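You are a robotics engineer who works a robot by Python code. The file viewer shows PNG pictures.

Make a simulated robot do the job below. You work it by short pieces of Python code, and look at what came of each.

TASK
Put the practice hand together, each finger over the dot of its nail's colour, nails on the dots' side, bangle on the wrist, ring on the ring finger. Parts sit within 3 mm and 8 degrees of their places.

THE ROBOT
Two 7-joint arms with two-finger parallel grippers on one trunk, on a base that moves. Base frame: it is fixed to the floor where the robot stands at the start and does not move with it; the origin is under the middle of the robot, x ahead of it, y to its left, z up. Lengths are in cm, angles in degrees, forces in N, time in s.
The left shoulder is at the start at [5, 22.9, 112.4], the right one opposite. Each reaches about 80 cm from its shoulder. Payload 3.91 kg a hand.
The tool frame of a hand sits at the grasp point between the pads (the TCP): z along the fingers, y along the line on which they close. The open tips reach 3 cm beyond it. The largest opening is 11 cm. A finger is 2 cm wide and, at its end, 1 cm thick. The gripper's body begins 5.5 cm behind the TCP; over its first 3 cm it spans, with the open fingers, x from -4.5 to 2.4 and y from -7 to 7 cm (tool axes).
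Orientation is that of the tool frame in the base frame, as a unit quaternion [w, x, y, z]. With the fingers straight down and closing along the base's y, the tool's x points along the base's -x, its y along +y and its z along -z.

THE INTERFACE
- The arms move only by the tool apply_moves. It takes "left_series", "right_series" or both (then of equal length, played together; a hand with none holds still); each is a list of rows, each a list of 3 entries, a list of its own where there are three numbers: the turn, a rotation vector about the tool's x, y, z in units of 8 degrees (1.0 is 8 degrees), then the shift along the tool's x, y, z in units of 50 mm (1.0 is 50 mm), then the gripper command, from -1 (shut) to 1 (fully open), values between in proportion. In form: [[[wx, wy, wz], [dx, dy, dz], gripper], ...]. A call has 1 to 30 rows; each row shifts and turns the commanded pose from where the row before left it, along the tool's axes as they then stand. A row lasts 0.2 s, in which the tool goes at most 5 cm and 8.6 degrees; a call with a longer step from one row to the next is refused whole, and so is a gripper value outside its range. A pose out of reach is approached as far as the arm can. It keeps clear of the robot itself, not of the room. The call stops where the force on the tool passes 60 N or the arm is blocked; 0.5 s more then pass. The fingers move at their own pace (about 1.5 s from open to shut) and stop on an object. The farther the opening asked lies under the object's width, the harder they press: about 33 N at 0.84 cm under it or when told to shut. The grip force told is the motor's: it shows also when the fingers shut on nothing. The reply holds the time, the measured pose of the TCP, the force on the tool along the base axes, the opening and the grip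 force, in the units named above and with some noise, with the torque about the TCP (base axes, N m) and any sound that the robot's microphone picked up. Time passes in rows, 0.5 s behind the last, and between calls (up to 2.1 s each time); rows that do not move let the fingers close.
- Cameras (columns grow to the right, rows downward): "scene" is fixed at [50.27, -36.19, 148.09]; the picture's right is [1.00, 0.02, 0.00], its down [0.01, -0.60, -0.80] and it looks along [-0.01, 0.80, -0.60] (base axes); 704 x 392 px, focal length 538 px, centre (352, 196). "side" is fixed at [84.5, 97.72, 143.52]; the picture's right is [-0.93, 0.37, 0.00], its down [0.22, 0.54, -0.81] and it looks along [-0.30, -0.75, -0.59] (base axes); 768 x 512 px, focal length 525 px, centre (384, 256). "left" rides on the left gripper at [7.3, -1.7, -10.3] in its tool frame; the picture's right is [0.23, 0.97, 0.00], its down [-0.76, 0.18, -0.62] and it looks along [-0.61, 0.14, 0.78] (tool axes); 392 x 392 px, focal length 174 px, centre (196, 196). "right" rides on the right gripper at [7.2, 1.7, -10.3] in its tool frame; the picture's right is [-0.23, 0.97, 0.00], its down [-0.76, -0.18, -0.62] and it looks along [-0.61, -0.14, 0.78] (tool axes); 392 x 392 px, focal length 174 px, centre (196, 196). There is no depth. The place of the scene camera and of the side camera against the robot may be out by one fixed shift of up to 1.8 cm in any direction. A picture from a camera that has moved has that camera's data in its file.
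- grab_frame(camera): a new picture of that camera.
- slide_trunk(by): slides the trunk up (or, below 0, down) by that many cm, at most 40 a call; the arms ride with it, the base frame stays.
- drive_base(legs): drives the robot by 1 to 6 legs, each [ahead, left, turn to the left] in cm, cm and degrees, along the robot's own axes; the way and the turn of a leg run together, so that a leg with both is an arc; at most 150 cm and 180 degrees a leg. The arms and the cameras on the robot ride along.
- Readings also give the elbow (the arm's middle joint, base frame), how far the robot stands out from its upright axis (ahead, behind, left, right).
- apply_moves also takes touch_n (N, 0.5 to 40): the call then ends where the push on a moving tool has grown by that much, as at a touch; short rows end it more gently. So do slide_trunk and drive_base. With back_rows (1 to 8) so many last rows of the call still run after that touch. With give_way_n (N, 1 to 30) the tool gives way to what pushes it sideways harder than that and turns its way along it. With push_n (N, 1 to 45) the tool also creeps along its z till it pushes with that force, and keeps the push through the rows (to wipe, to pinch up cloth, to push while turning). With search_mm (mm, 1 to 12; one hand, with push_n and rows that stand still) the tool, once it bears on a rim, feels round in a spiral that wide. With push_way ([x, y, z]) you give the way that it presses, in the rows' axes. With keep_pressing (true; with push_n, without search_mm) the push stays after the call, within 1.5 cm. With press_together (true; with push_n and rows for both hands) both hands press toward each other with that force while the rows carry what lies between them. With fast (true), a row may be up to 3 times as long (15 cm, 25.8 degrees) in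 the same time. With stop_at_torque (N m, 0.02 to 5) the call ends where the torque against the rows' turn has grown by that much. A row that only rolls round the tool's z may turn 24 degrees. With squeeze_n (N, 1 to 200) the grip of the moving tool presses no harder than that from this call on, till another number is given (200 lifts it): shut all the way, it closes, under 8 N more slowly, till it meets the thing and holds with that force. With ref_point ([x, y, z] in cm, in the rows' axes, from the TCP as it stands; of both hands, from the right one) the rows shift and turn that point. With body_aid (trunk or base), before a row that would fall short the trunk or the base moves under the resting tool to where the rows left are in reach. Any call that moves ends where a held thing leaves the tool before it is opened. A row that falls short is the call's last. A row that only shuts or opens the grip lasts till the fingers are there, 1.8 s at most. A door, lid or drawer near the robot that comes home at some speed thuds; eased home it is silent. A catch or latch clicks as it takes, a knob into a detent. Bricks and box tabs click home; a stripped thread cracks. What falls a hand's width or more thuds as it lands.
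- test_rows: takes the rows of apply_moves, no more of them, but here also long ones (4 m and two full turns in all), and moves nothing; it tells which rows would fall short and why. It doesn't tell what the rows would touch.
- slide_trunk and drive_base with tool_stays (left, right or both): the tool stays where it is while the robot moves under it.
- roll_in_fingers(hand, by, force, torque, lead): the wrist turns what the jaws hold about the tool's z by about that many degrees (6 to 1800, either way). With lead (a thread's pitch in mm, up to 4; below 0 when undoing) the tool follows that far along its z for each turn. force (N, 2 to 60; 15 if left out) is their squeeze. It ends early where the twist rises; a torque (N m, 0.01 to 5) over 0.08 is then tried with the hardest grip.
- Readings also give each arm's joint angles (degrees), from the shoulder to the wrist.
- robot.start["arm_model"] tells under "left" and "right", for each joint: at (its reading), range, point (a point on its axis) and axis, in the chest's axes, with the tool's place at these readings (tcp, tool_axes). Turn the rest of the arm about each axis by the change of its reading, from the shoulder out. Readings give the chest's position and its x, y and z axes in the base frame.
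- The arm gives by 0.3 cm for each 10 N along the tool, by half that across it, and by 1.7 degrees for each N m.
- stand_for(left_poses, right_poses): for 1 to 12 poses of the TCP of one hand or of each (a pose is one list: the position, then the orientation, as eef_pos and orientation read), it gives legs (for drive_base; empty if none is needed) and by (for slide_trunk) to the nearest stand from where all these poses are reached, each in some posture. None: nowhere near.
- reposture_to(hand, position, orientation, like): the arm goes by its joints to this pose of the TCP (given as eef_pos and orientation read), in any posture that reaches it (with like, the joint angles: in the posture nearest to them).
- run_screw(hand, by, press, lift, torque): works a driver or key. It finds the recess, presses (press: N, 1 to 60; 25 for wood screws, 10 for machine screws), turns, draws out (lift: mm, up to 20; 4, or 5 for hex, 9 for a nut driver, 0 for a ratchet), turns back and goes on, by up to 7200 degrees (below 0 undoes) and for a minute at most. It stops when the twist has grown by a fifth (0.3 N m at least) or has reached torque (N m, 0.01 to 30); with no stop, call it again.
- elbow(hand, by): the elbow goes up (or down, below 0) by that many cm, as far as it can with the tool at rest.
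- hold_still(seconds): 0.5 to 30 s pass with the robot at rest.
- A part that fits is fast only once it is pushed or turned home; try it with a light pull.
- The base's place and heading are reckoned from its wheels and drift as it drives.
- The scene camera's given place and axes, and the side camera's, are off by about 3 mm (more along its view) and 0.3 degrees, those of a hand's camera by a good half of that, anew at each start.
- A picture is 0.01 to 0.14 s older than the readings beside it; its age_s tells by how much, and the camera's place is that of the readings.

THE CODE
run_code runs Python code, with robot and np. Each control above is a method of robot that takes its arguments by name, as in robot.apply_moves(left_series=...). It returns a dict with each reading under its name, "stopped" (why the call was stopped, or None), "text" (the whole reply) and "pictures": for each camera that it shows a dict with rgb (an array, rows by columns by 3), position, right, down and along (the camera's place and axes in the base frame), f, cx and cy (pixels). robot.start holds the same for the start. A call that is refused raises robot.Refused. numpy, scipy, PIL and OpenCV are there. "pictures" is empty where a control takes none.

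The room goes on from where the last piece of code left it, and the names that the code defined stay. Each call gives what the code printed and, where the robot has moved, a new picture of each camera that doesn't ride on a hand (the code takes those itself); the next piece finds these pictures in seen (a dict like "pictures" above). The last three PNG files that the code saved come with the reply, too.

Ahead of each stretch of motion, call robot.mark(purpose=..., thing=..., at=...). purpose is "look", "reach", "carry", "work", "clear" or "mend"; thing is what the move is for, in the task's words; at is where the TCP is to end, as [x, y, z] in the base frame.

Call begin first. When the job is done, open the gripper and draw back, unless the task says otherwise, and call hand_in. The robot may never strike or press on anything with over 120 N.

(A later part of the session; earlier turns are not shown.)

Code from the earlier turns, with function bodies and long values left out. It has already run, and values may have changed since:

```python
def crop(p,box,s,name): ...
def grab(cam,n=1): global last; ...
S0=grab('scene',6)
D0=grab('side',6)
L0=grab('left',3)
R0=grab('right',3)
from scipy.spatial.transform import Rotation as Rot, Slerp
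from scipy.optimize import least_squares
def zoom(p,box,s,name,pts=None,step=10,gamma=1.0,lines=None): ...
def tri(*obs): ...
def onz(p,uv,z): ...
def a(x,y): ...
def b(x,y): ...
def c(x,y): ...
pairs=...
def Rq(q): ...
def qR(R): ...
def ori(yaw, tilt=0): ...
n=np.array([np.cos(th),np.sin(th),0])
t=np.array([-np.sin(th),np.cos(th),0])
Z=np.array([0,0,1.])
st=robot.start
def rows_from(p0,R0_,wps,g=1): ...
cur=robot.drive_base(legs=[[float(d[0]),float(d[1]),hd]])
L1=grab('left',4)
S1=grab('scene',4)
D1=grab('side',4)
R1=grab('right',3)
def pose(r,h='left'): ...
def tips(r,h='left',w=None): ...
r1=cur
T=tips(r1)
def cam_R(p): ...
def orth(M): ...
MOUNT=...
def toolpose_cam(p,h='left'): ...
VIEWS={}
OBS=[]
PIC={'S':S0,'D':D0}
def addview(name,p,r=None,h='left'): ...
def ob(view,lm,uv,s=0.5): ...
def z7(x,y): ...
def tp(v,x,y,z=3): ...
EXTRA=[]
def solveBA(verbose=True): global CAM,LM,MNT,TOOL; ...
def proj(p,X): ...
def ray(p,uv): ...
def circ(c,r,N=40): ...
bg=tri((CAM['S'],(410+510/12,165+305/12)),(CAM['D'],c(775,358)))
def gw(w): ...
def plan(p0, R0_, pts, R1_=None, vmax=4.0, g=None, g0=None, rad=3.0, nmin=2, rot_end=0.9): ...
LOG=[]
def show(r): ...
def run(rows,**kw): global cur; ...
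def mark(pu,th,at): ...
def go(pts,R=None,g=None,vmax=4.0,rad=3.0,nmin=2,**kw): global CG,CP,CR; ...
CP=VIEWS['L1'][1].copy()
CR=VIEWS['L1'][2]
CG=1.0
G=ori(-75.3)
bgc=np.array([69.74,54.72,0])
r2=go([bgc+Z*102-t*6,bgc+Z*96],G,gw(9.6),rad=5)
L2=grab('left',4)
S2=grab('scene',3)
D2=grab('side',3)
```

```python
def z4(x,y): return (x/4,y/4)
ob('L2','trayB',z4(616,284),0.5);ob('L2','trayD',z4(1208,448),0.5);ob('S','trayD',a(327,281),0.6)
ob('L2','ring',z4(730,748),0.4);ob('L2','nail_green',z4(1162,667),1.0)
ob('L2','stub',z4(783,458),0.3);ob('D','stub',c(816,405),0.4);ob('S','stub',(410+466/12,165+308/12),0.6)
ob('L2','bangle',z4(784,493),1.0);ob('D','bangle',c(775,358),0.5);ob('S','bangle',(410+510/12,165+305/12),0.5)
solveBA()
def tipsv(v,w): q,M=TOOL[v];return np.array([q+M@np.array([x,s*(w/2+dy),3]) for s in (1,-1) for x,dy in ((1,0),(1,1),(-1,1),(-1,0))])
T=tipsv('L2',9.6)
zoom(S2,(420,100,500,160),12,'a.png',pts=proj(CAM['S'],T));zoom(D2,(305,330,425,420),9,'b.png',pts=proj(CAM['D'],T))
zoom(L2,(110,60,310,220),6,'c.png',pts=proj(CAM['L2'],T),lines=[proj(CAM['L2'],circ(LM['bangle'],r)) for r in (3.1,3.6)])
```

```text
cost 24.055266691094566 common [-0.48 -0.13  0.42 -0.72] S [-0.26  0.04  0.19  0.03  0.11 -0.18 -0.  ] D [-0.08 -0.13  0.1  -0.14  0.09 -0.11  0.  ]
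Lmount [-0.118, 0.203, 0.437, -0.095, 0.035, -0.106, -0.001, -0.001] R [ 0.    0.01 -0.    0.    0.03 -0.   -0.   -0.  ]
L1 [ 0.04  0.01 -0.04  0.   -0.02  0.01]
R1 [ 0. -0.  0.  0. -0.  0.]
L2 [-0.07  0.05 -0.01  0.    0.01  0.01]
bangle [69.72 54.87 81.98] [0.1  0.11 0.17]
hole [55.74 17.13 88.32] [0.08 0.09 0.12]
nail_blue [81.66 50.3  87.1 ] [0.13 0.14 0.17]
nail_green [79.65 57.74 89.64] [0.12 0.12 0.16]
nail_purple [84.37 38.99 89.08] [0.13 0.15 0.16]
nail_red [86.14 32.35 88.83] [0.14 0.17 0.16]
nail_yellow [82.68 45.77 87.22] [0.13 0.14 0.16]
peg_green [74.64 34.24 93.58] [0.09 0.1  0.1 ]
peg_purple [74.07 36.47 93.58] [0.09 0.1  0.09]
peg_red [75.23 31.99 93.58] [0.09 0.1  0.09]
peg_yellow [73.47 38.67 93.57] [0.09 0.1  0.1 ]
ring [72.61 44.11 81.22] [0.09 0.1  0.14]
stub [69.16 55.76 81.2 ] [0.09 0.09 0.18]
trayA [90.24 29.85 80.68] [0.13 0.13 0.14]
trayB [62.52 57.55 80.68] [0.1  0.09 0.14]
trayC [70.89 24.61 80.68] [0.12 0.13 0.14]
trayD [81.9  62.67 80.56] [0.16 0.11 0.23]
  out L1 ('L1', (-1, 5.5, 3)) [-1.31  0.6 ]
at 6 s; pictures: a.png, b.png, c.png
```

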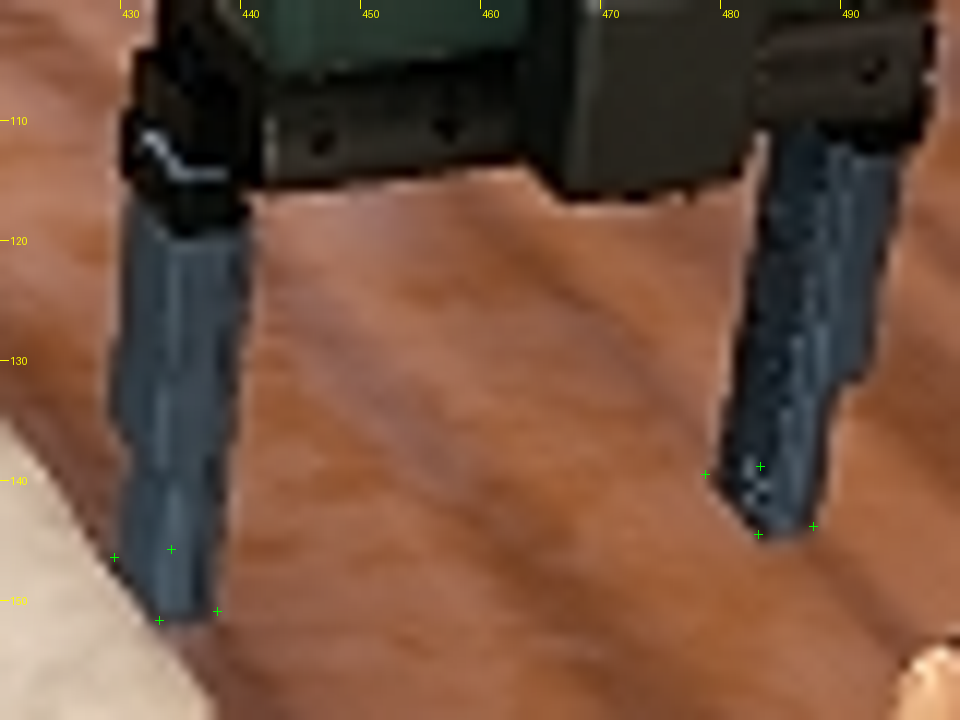

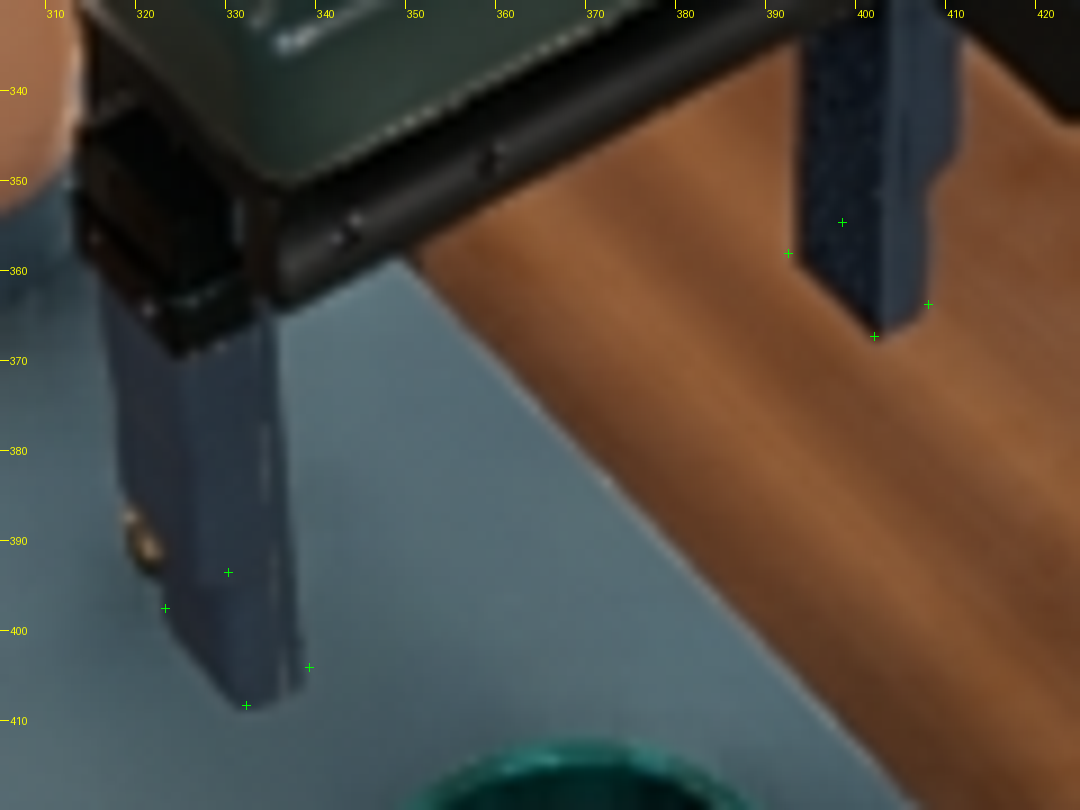

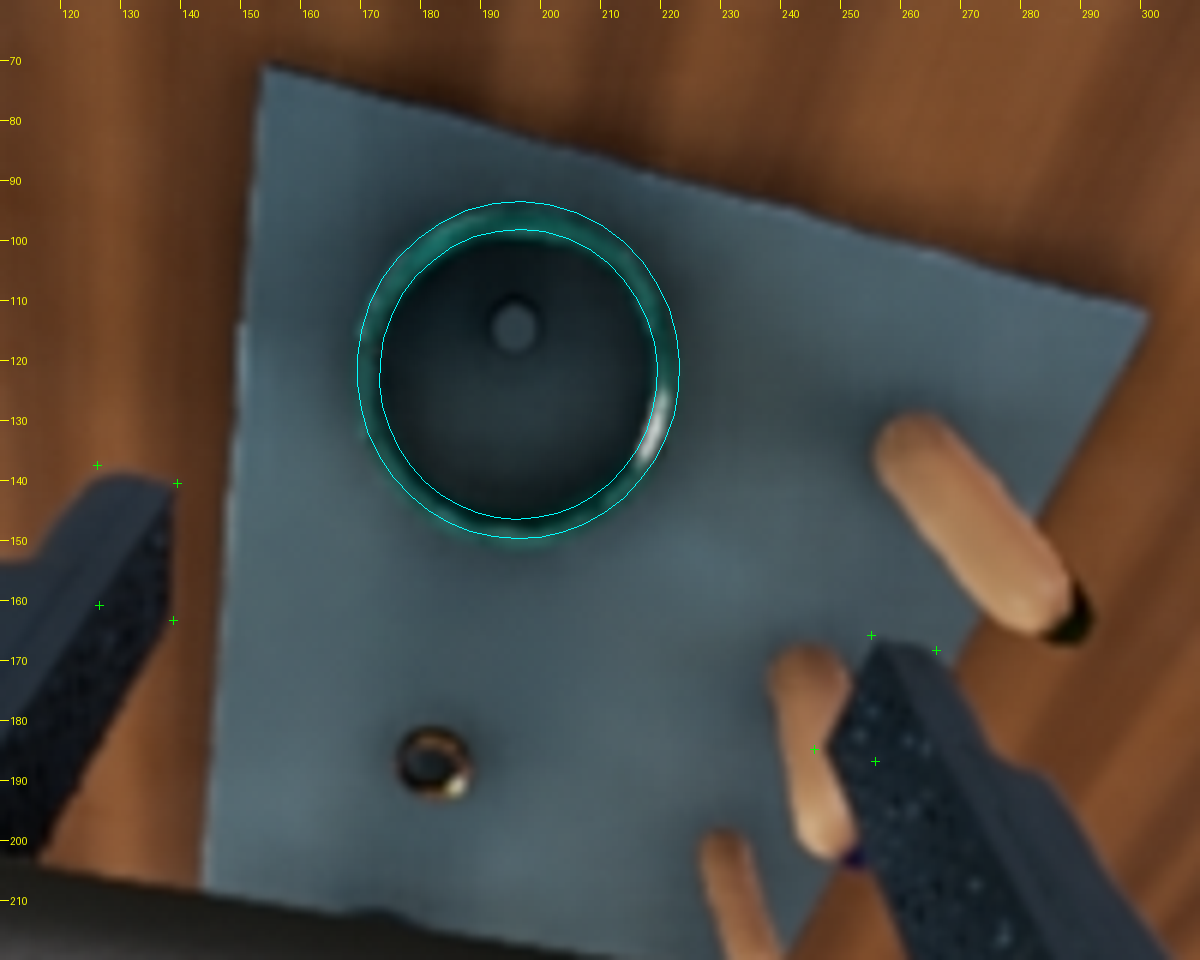

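```python
CP=TOOL['L2'][0].copy()
mark('reach','bangle',[69.72,54.8,84.0])
r3=go([[69.72,54.8,84.0]],G,gw(9.0),vmax=3.0)
L3=grab('left',4);addview('L3',L3,r3);print(toolpose_cam(L3)[0])
ZR=[[0,0,0],[0,0,0]]
def grip(g,nrows=1,**kw):
    global CG
    CG=g;return run([ZR+[g]]*nrows,**kw)
if abs(r3['left_force'][2])<3:
    r4=grip(-1,squeeze_n=15)
    L4=grab('left',4);print(toolpose_cam(L4)[0]);crop(L4,(0,60,392,260),3,'b.png')
crop(L3,(0,60,392,260),4,'a.png')
```

```text
t 7.3 pos [69.6  54.58 83.99] yaw -75.30 lean [-0.09  0.07] F [1.8, -0.9, 5.0] T [-0.14, 0.16, 0.06] w 8.98 gf 0.0 stopped None
   J [53.7, 113.0, -89.5, 89.2, 106.4, -57.7, -62.6] chest [12.17, 17.0, 112.46]
   >> left joints allow a turn about the tool's z of: [110.0, -240.0]
   meas-cmd [-0.12 -0.22 -0.01]
[69.5  54.58 83.99]
at 7 s; pictures: scene, side, a.png
```

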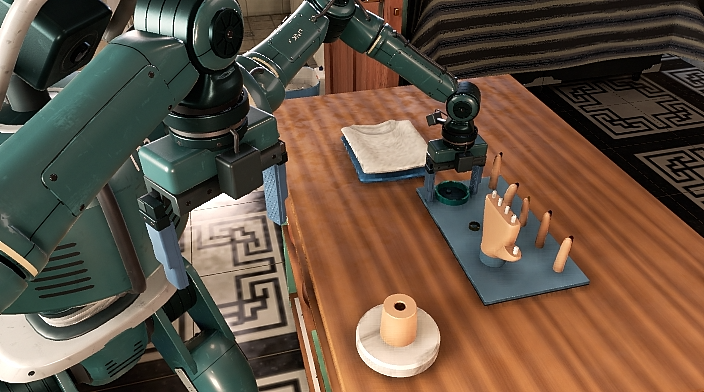

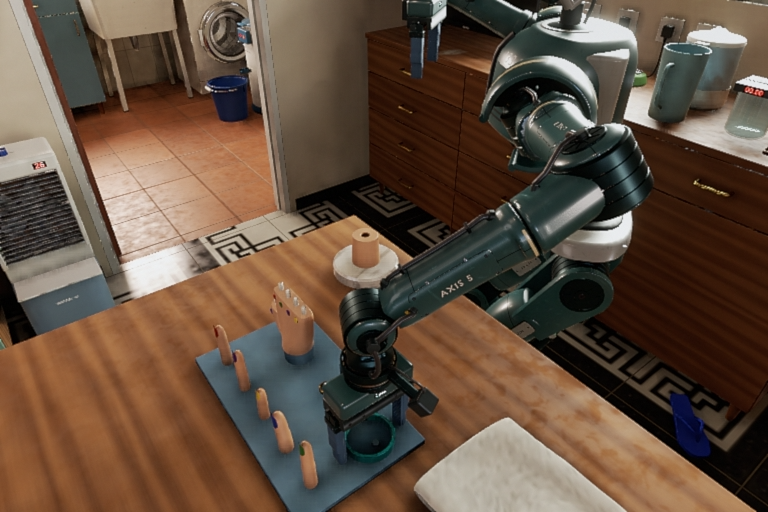

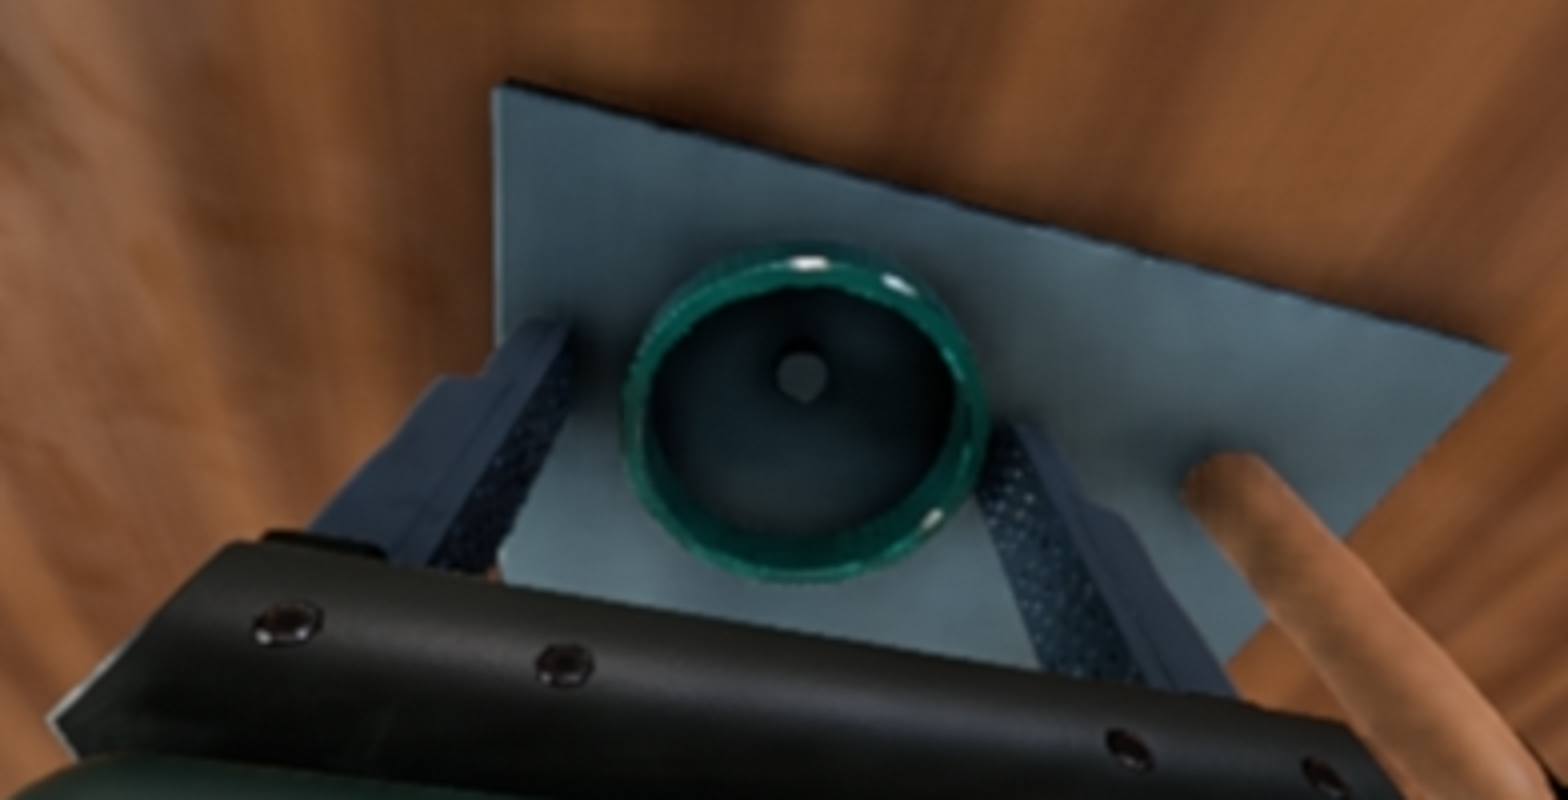

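```python
CP=np.array([69.55,54.58,83.95])
mark('reach','bangle',[69.72,54.72,84.25])
rows=rows_from(CP,CR,[([69.72,54.72,84.25],G)],gw(8.6))
rows=[[[float(x) for x in r[0]],[float(x) for x in r[1]],r[2]] for r in rows]+[ZR+[-1]]
r4=run(rows,squeeze_n=15);CG=-1;CP=np.array([69.72,54.72,84.25])
L4=grab('left',4);print(toolpose_cam(L4)[0]);crop(L4,(0,60,392,260),4,'a.png');addview('L4',L4,r4)
```

```text
t 8.8 pos [69.84 55.01 84.17] yaw -75.46 lean [0. 0.] F [-0.3, 0.2, -0.4] T [0.0, 0.06, -0.02] w 7.01 gf 12.7 stopped None
   J [53.9, 112.9, -89.4, 88.5, 106.7, -58.1, -63.2] chest [12.21, 17.05, 112.45]
   >> left joints allow a turn about the tool's z of: [110.0, -240.0]
[69.85 54.96 84.1 ]
at 9 s; pictures: scene, side, a.png
```

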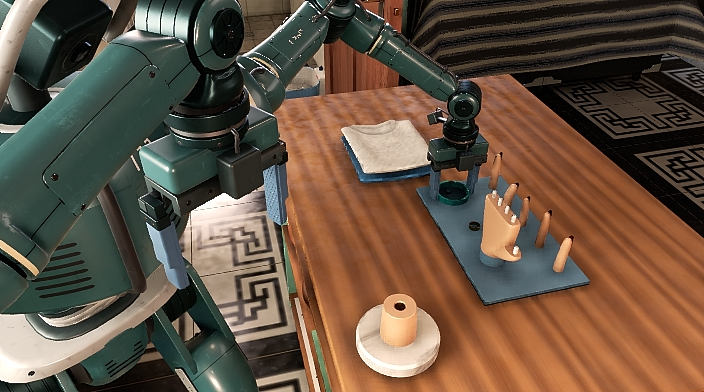

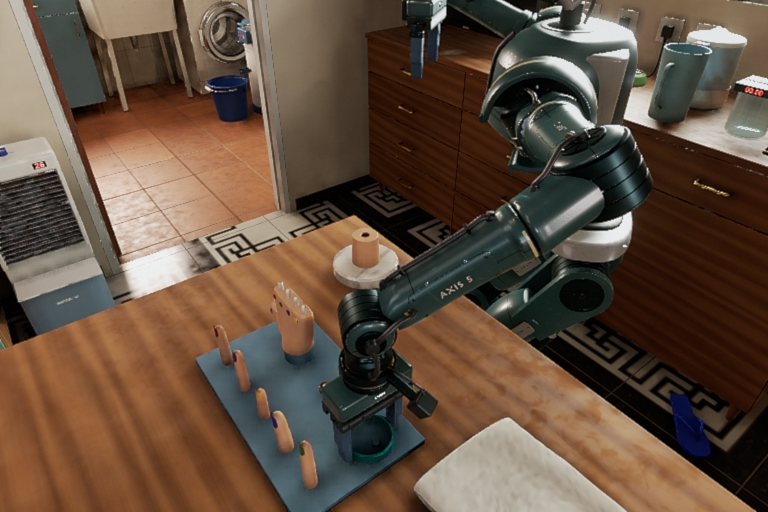

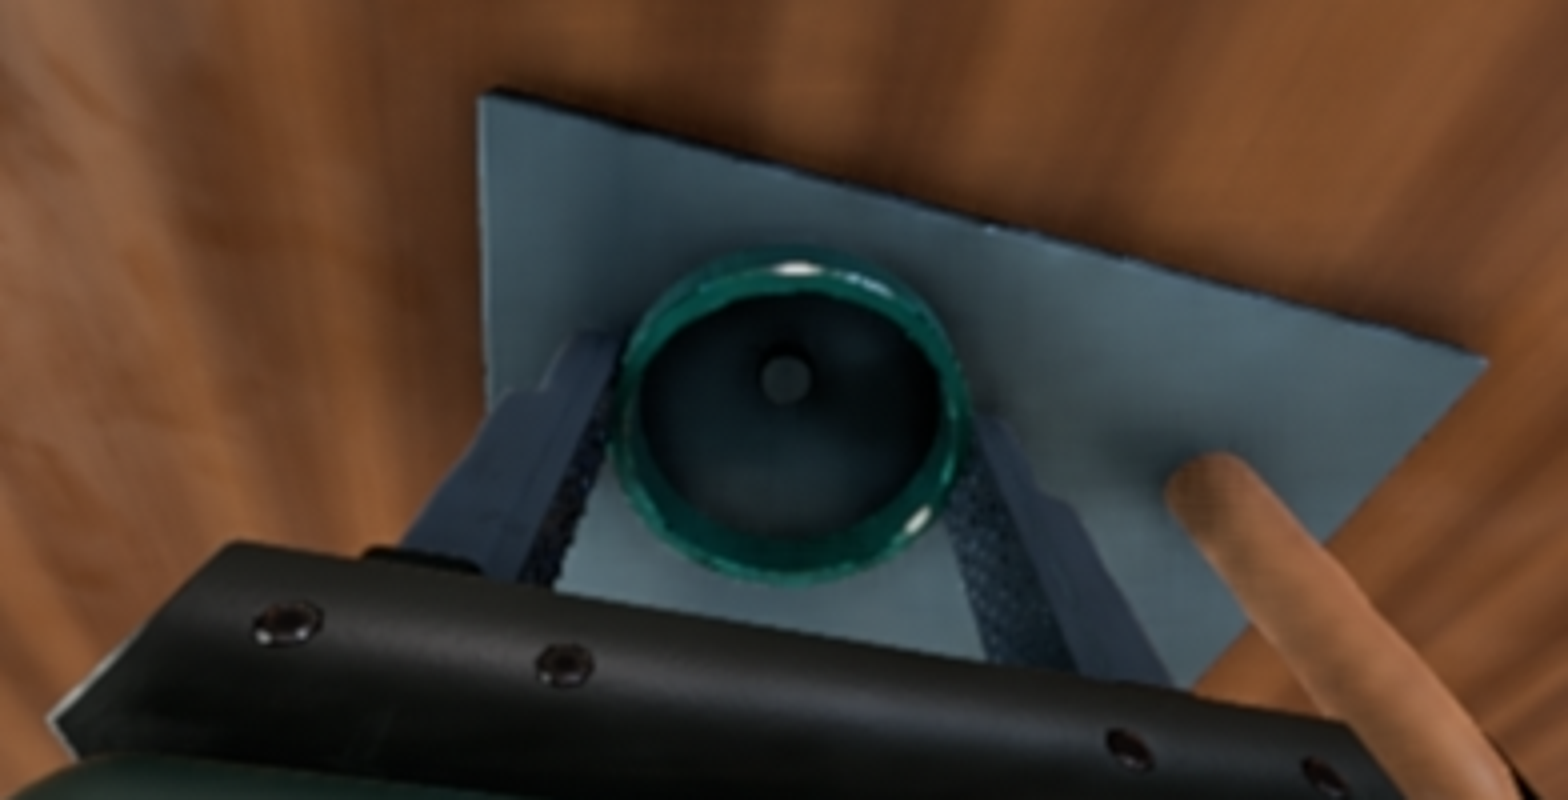

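```python
CP=np.array([69.85,54.9,84.17])
H=LM['hole'].copy()
mark('carry','bangle',[H[0],H[1],85.8])
r5=go([CP+Z*9.5-n*0.5,[H[0]+0.3,H[1]+1.2,97],[H[0],H[1],93.2]],G,-1,rad=[5,3])
L5=grab('left',5);addview('L5',L5,r5);print(toolpose_cam(L5)[0]);S5=grab('scene',3);D5=grab('side',3);R5=grab('right',3)
zoom(L5,(120,75,280,225),7,'a.png');zoom(S5,(350,245,450,385),7,'b.png');zoom(D5,(325,185,410,300),9,'c.png')
```

```text
t 12.2 pos [55.72 17.12 92.94] yaw -75.30 lean [-0.09  0.07] F [-0.7, 0.5, 0.7] T [0.01, 0.01, 0.02] w 6.95 gf 16.0 stopped None
   J [49.4, 71.7, -45.9, 132.6, 84.5, -101.7, 21.6] chest [12.22, 17.05, 112.36]
   >> left joints allow a turn about the tool's z of: [190.0, -150.0]
   meas-cmd [-0.02 -0.01 -0.26]
[55.68 17.07 92.96]
at 12 s; pictures: scene, side, a.png, b.png, c.png
```

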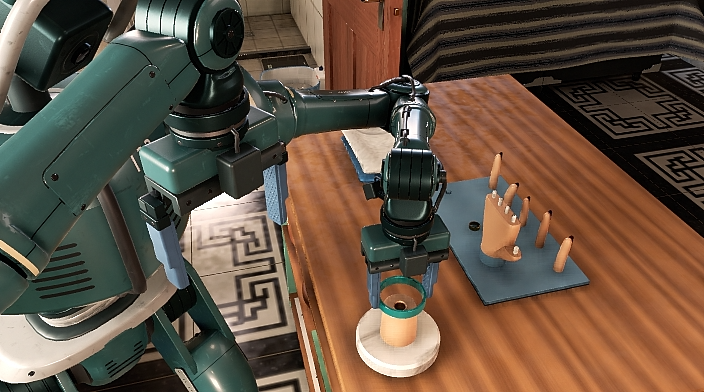

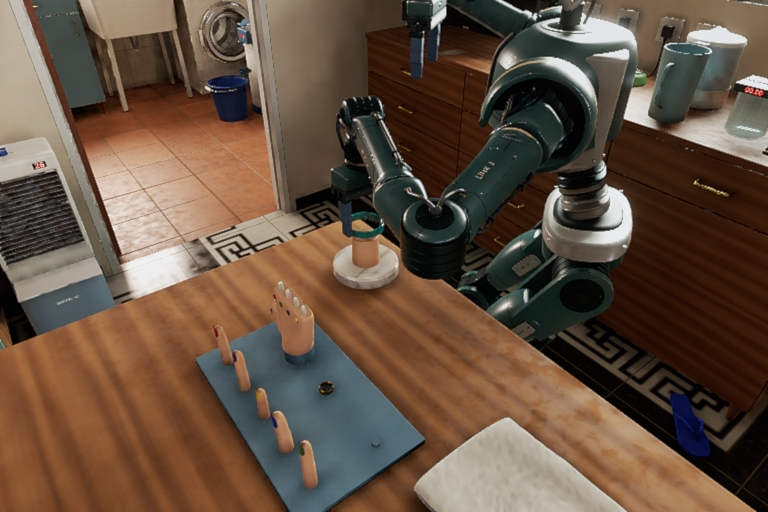

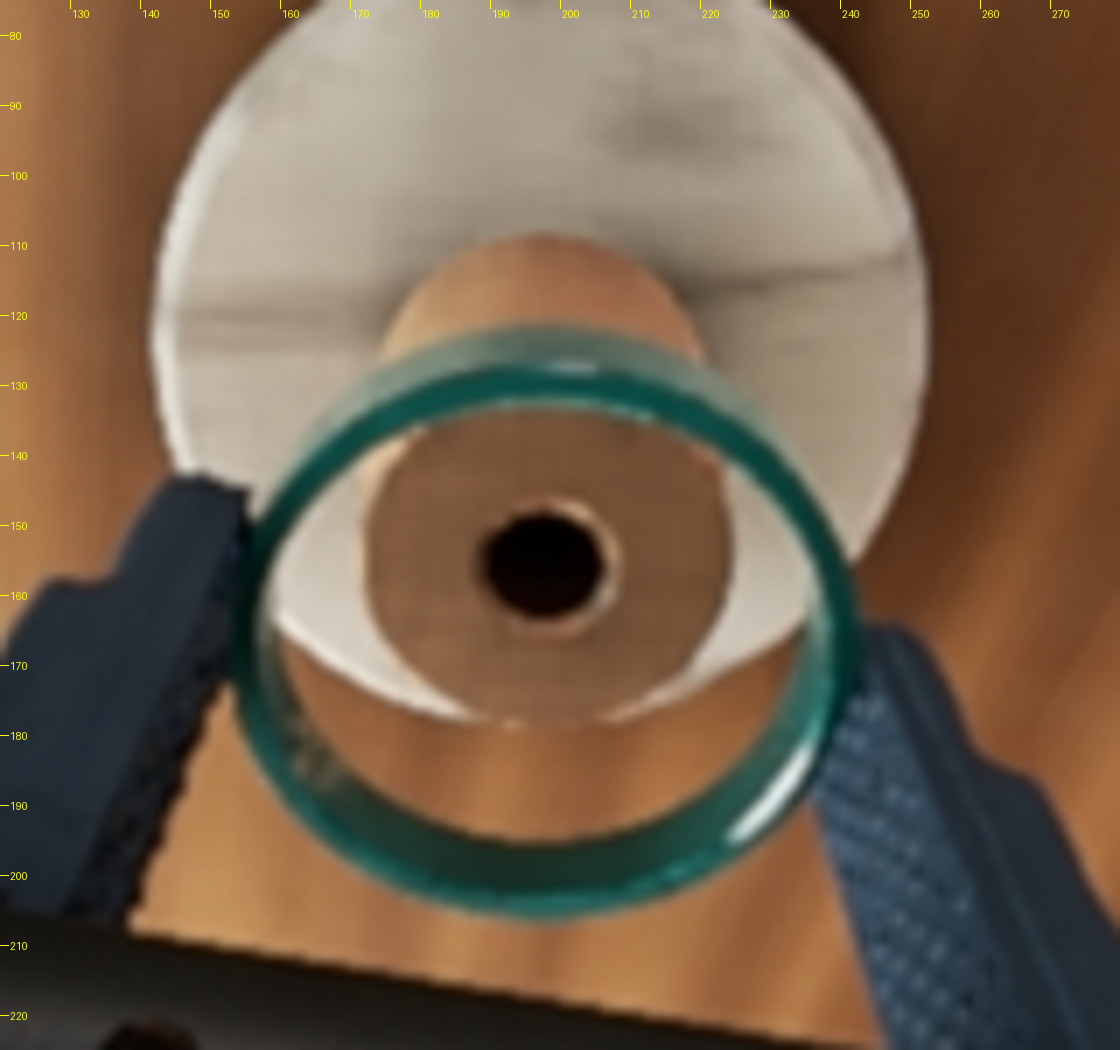

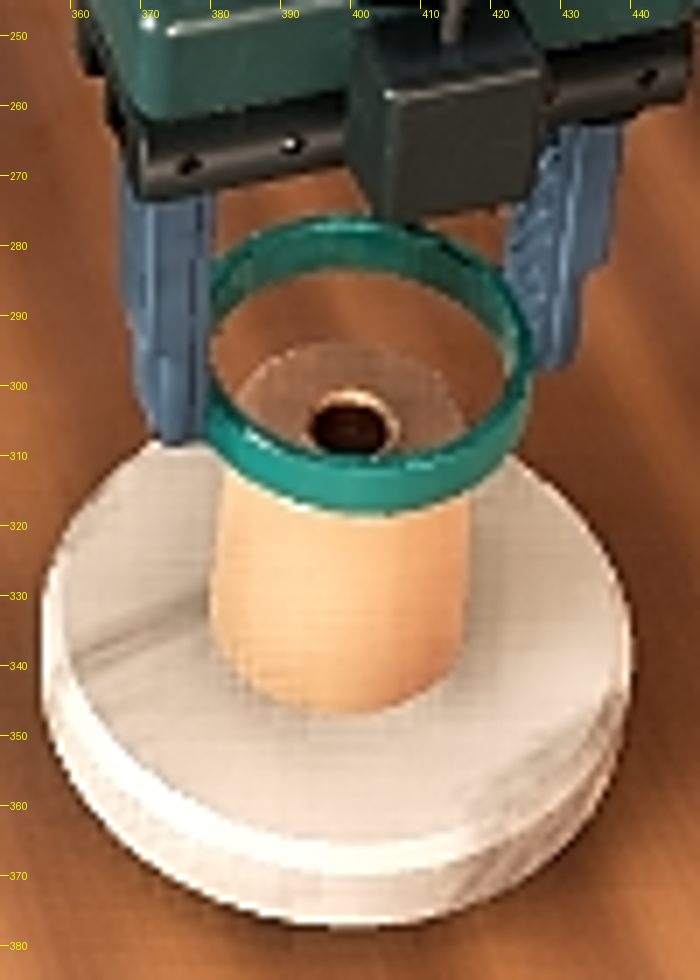

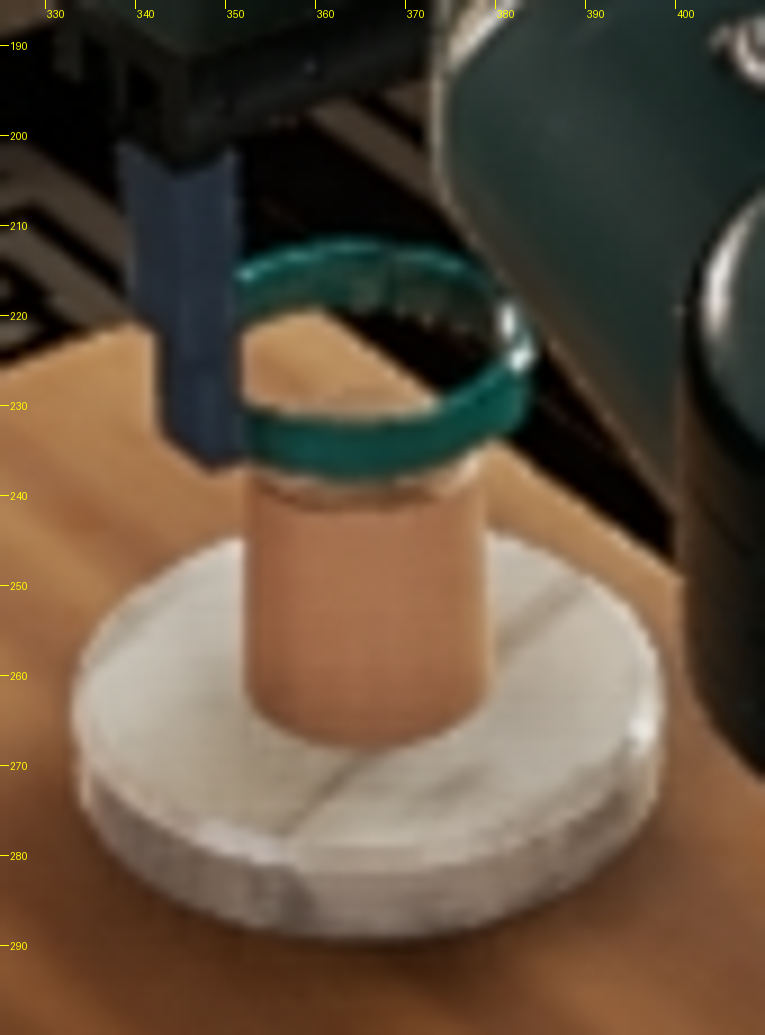

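```python
print(r5['left_elbow'],r4['left_elbow'])
def z4b(x,y): return (x/4,60+y/4)
ob('L3','trayB',z4b(494,88),0.5);ob('L3','trayD',z4b(1511,358),0.6);ob('L3','stub',z4b(802,377),0.3)
ob('L4','trayB',z4b(479,95),0.5);ob('L4','trayD',z4b(1491,362),0.6);ob('L4','stub',z4b(786,381),0.3)
ob('L5','hole',(120+548/7,75+567/7),0.3)
solveBA()
q,M=TOOL['L5'];H=LM['hole']
bt=q+M@np.array([0.05,0,2.0])
for nm,cam,pic,box,s in [('a.png','L5',L5,(120,55,280,225),6),('b.png','S',S5,(350,265,450,385),8),('c.png','D',D5,(325,200,410,300),10)]:
    C_=CAM[cam]
    zoom(pic,box,s,nm,lines=[proj(C_,circ(cc,r)) for cc,r in [(bt,3.5),(bt,3.1),(H,2.45),(H,0.95),(H-Z*6,2.75),(H-Z*6.2,6.4)]],pts=proj(C_,tipsv('L5',7.0)))
```

```text
[57.26, 46.68, 106.14] [44.39, 58.6, 118.59]
cost 27.851424605427407 common [-0.63 -0.26  0.53 -0.94] S [-0.21 -0.01  0.23  0.11  0.01 -0.23  0.  ] D [-0.06 -0.1  -0.02 -0.02  0.12 -0.06  0.  ]
Lmount [-0.134, 0.179, 0.516, -0.16, 0.068, -0.033, -0.002, -0.001] R [ 0.02  0.02 -0.03  0.    0.05  0.   -0.   -0.  ]
L1 [ 0.04  0.02 -0.04  0.01 -0.02 -0.  ]
R1 [ 0.  0.  0.  0. -0.  0.]
L2 [-0.    0.01  0.02 -0.    0.   -0.01]
L3 [ 0.01  0.07  0.01  0.01 -0.01 -0.  ]
L4 [-0.06 -0.07 -0.03 -0.01  0.01  0.02]
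L5 [-0.02  0.   -0.    0.    0.    0.  ]
bangle [69.82 54.83 82.09] [0.08 0.1  0.14]
hole [55.74 17.18 88.4 ] [0.06 0.07 0.1 ]
nail_blue [81.71 50.23 87.18] [0.11 0.13 0.15]
nail_green [79.73 57.64 89.69] [0.1  0.1  0.14]
nail_purple [84.38 38.95 89.13] [0.12 0.14 0.14]
nail_red [86.13 32.32 88.87] [0.13 0.16 0.15]
nail_yellow [82.71 45.72 87.28] [0.11 0.13 0.15]
peg_green [74.66 34.22 93.62] [0.07 0.09 0.08]
peg_purple [74.1  36.44 93.61] [0.07 0.09 0.08]
peg_red [75.24 31.97 93.61] [0.07 0.09 0.08]
peg_yellow [73.5  38.64 93.61] [0.07 0.09 0.08]
ring [72.68 44.09 81.3 ] [0.07 0.08 0.11]
stub [69.25 55.73 81.34] [0.06 0.07 0.13]
trayA [90.21 29.83 80.75] [0.11 0.11 0.11]
trayB [62.63 57.55 80.75] [0.06 0.06 0.11]
trayC [70.91 24.66 80.75] [0.11 0.12 0.12]
trayD [81.97 62.55 80.66] [0.14 0.07 0.15]
at 12 s; pictures: a.png, b.png, c.png
```

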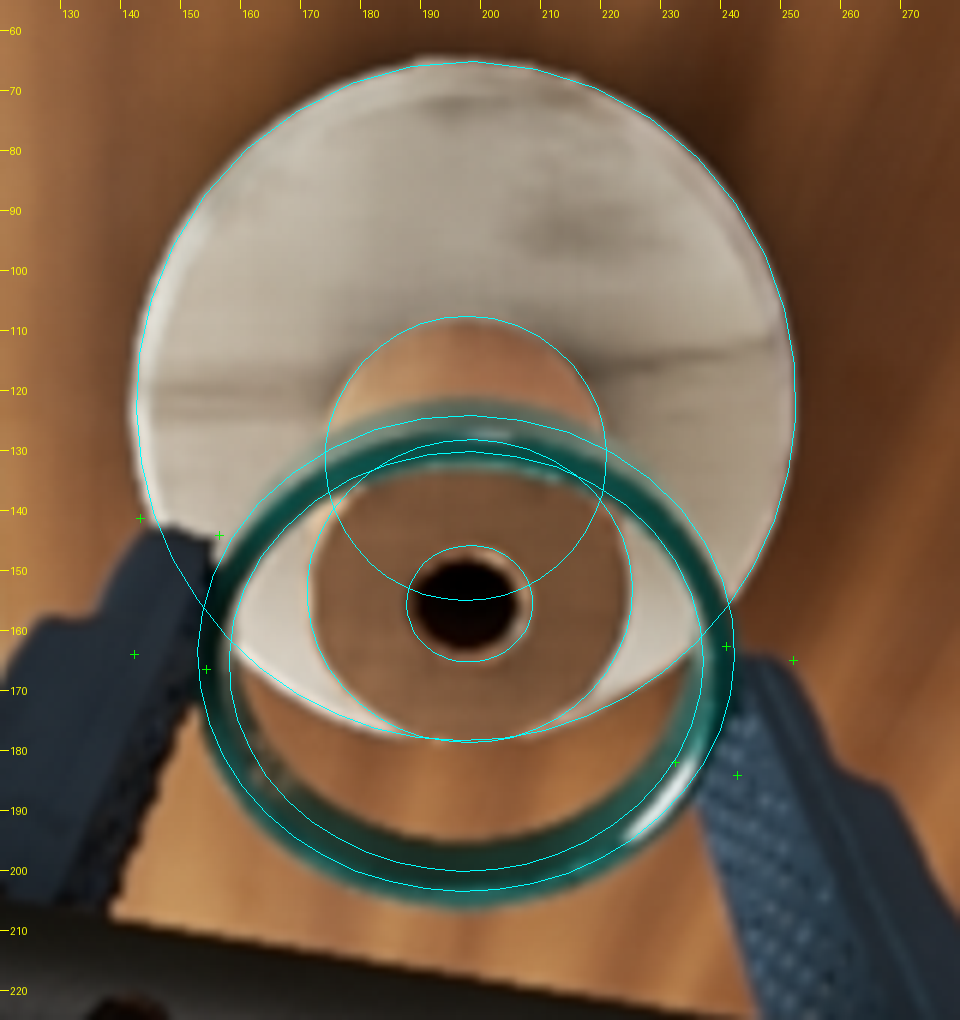

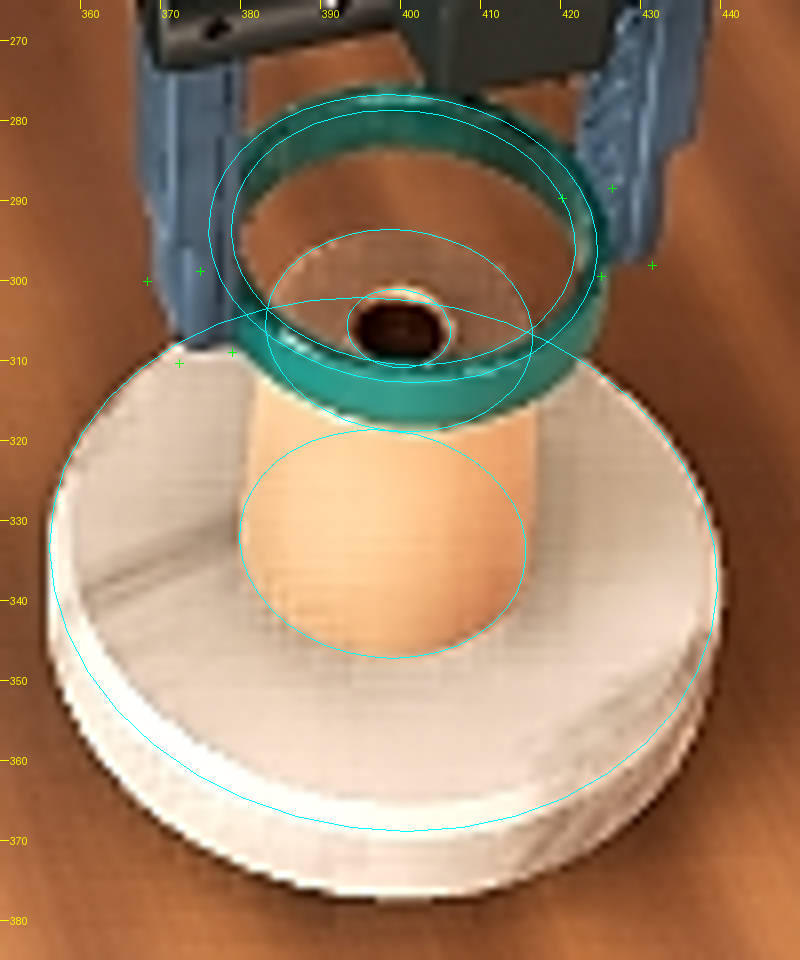

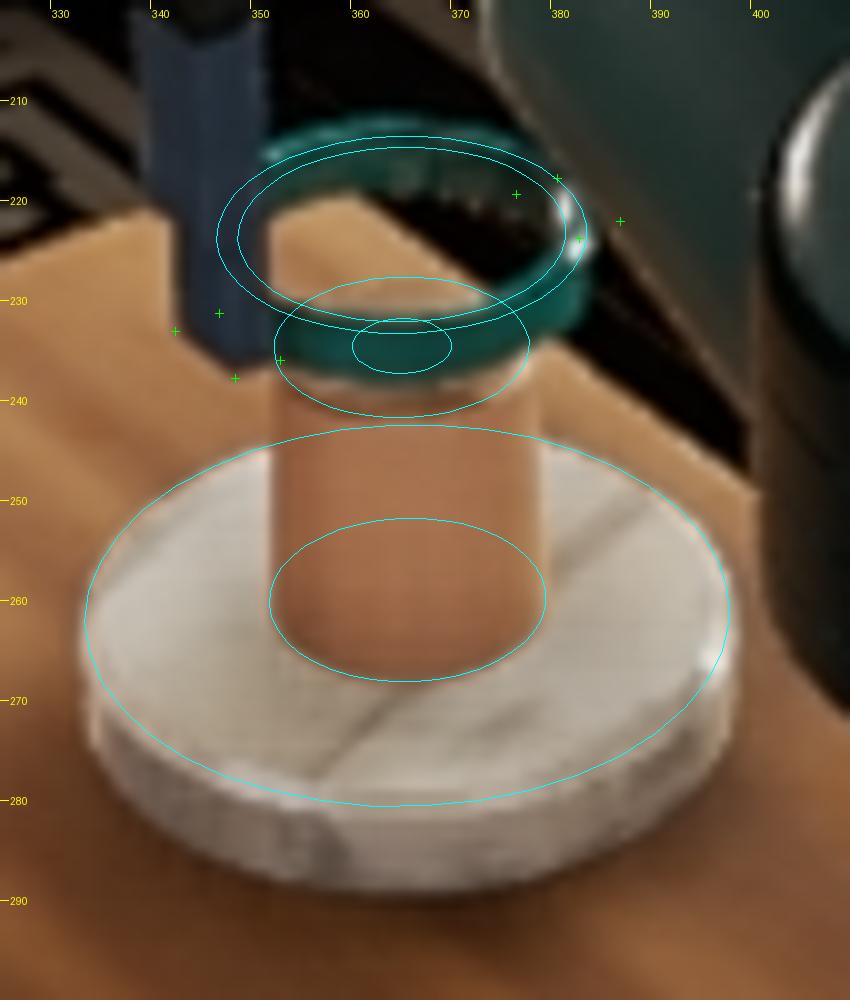

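```python
CP=TOOL['L5'][0].copy()
mark('carry','bangle',[55.72,17.22,85.4])
r6=go([[55.72,17.22,91.8],[55.72,17.22,85.1]],G,-1,vmax=1.0,touch_n=3)
L6=grab('left',5);addview('L6',L6,r6);print(toolpose_cam(L6)[0],r6['left_elbow']);S6=grab('scene',3);D6=grab('side',3);R6=grab('right',3)
zoom(L6,(110,75,290,235),6,'a.png');zoom(S6,(350,265,450,385),7,'b.png');zoom(R6,(260,40,370,130),8,'c.png')
```

```text
t 16.2 pos [55.84 17.21 85.58] yaw -75.30 lean [-0.09  0.07] F [-0.4, 0.2, 0.4] T [0.03, 0.01, -0.01] w 6.95 gf 16.4 stopped stopped in row 10 (left hand): the force on the tool changed by as much as was asked; the commanded pose now lies on the row's line, as far along as the tool got
   J [39.9, 71.6, -51.7, 130.3, 72.7, -91.6, 19.4] chest [12.21, 17.05, 112.36]
   >> left joints allow a turn about the tool's z of: [190.0, -150.0]
   >> stopped in row 10 (left hand): the force on the tool changed by as much as was asked; the commanded pose now lies on the row's line, as far along as the tool got
   meas-cmd [ 0.12 -0.01  0.48]
[55.78 17.09 85.63] [56.38, 47.48, 104.09]
at 16 s; pictures: scene, side, a.png, b.png, c.png
```

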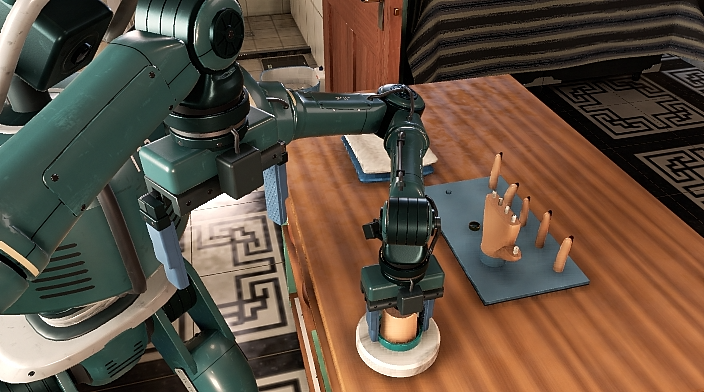

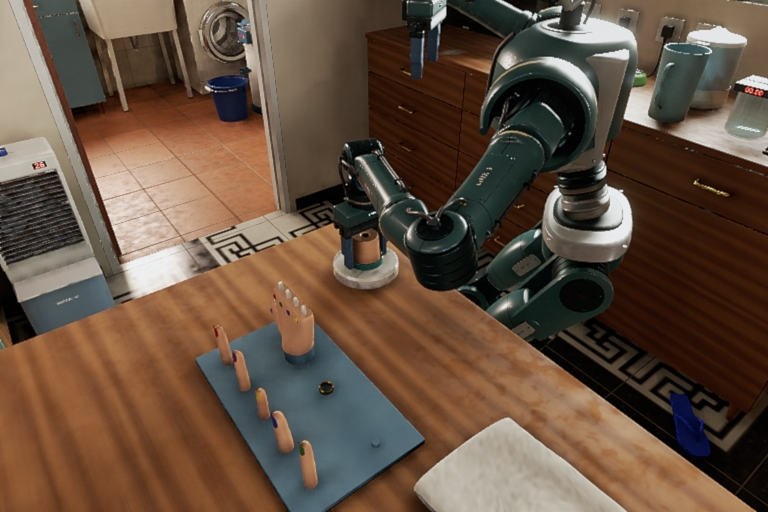

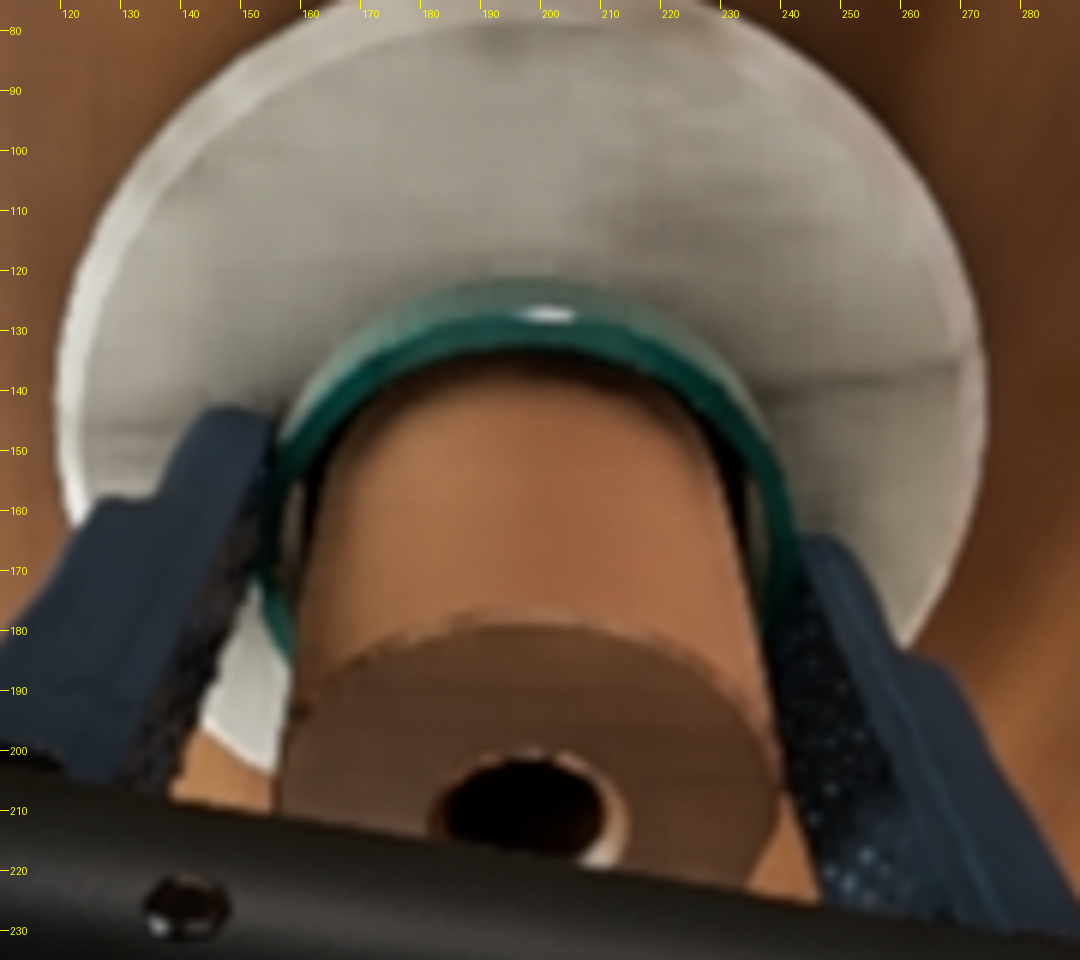

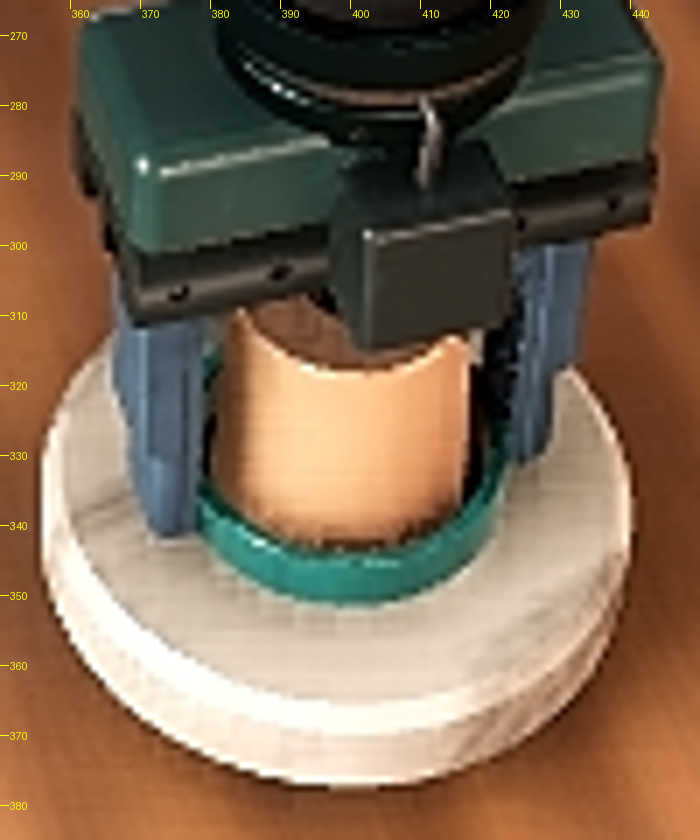

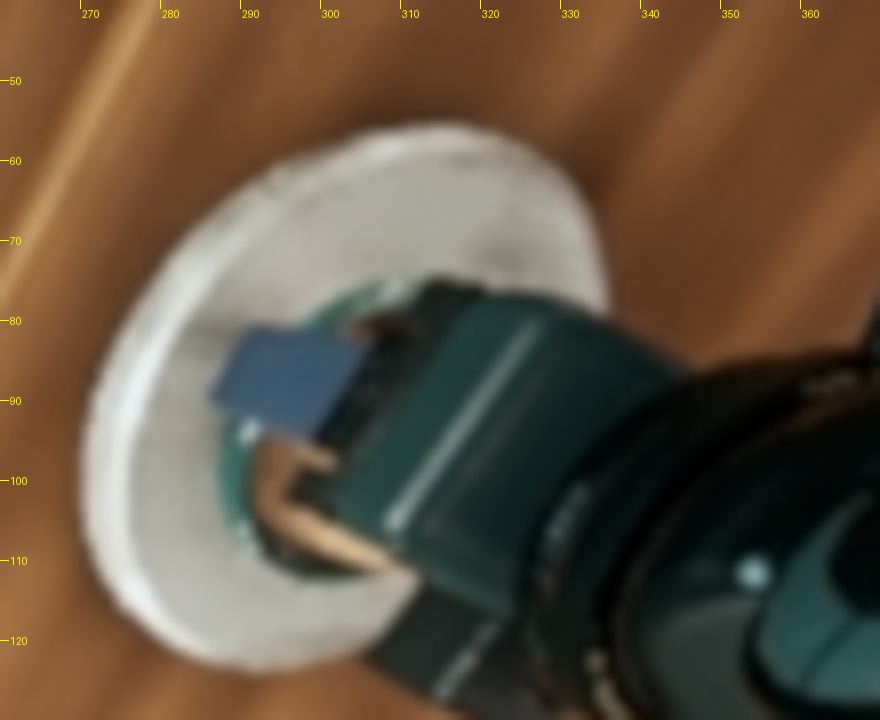

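```python
ob('L6','hole',(110+528/6,75+818/6),0.7)
solveBA(False)
pg=np.array([LM['peg_'+k] for k in('red','green','purple','yellow')]);PC=pg.mean(0);tt=(pg[3]-pg[0]);tt[2]=0;pitch=np.linalg.norm(tt)/3;tt/=np.linalg.norm(tt);nn=np.cross(tt,Z)
print(PC,pitch,np.degrees(np.arctan2(nn[1],nn[0])),LM['hole'])
o,dd=ray(CAM['S'],a(451,855));s=((PC-o)@nn)/(dd@nn);TH=o+s*dd;print('thumb peg',TH,(TH-PC)@tt,(TH-PC)[2])
def palm_lines(PC,nn,tt,ph=1.2,hh=9.5,hw=4.6,ht=1.3):
    top=PC-Z*ph
    L=[np.array([top+nn*x*ht+tt*y*hw for x,y in((1,1),(1,-1),(-1,-1),(-1,1),(1,1))]),circ(top-Z*hh,2.45)]
    for k in(-1.5,-.5,.5,1.5): L+= [circ(PC+tt*k*2.3,0.33,12),circ(top+tt*k*2.3,0.4,12)]
    return L
for nm,cam,pic,box,s in [('a.png','L1',L1,(250,120,345,200),11),('b.png','S',S0,(465,180,540,275),11),('c.png','D',D0,(255,275,330,370),11)]:
    zoom(pic,box,s,nm,lines=[proj(CAM[cam],l) for l in palm_lines(PC,nn,tt)+[circ([PC[0],PC[1],80.75],2.45)]])
```

```text
[74.4  35.34 93.6 ] 2.3005033505333885 14.91229842878254 [55.84 17.14 88.31]
thumb peg [75.94 29.54 88.91] -5.994618697601523 -4.693267030435308
at 16 s; pictures: a.png, b.png, c.png
```

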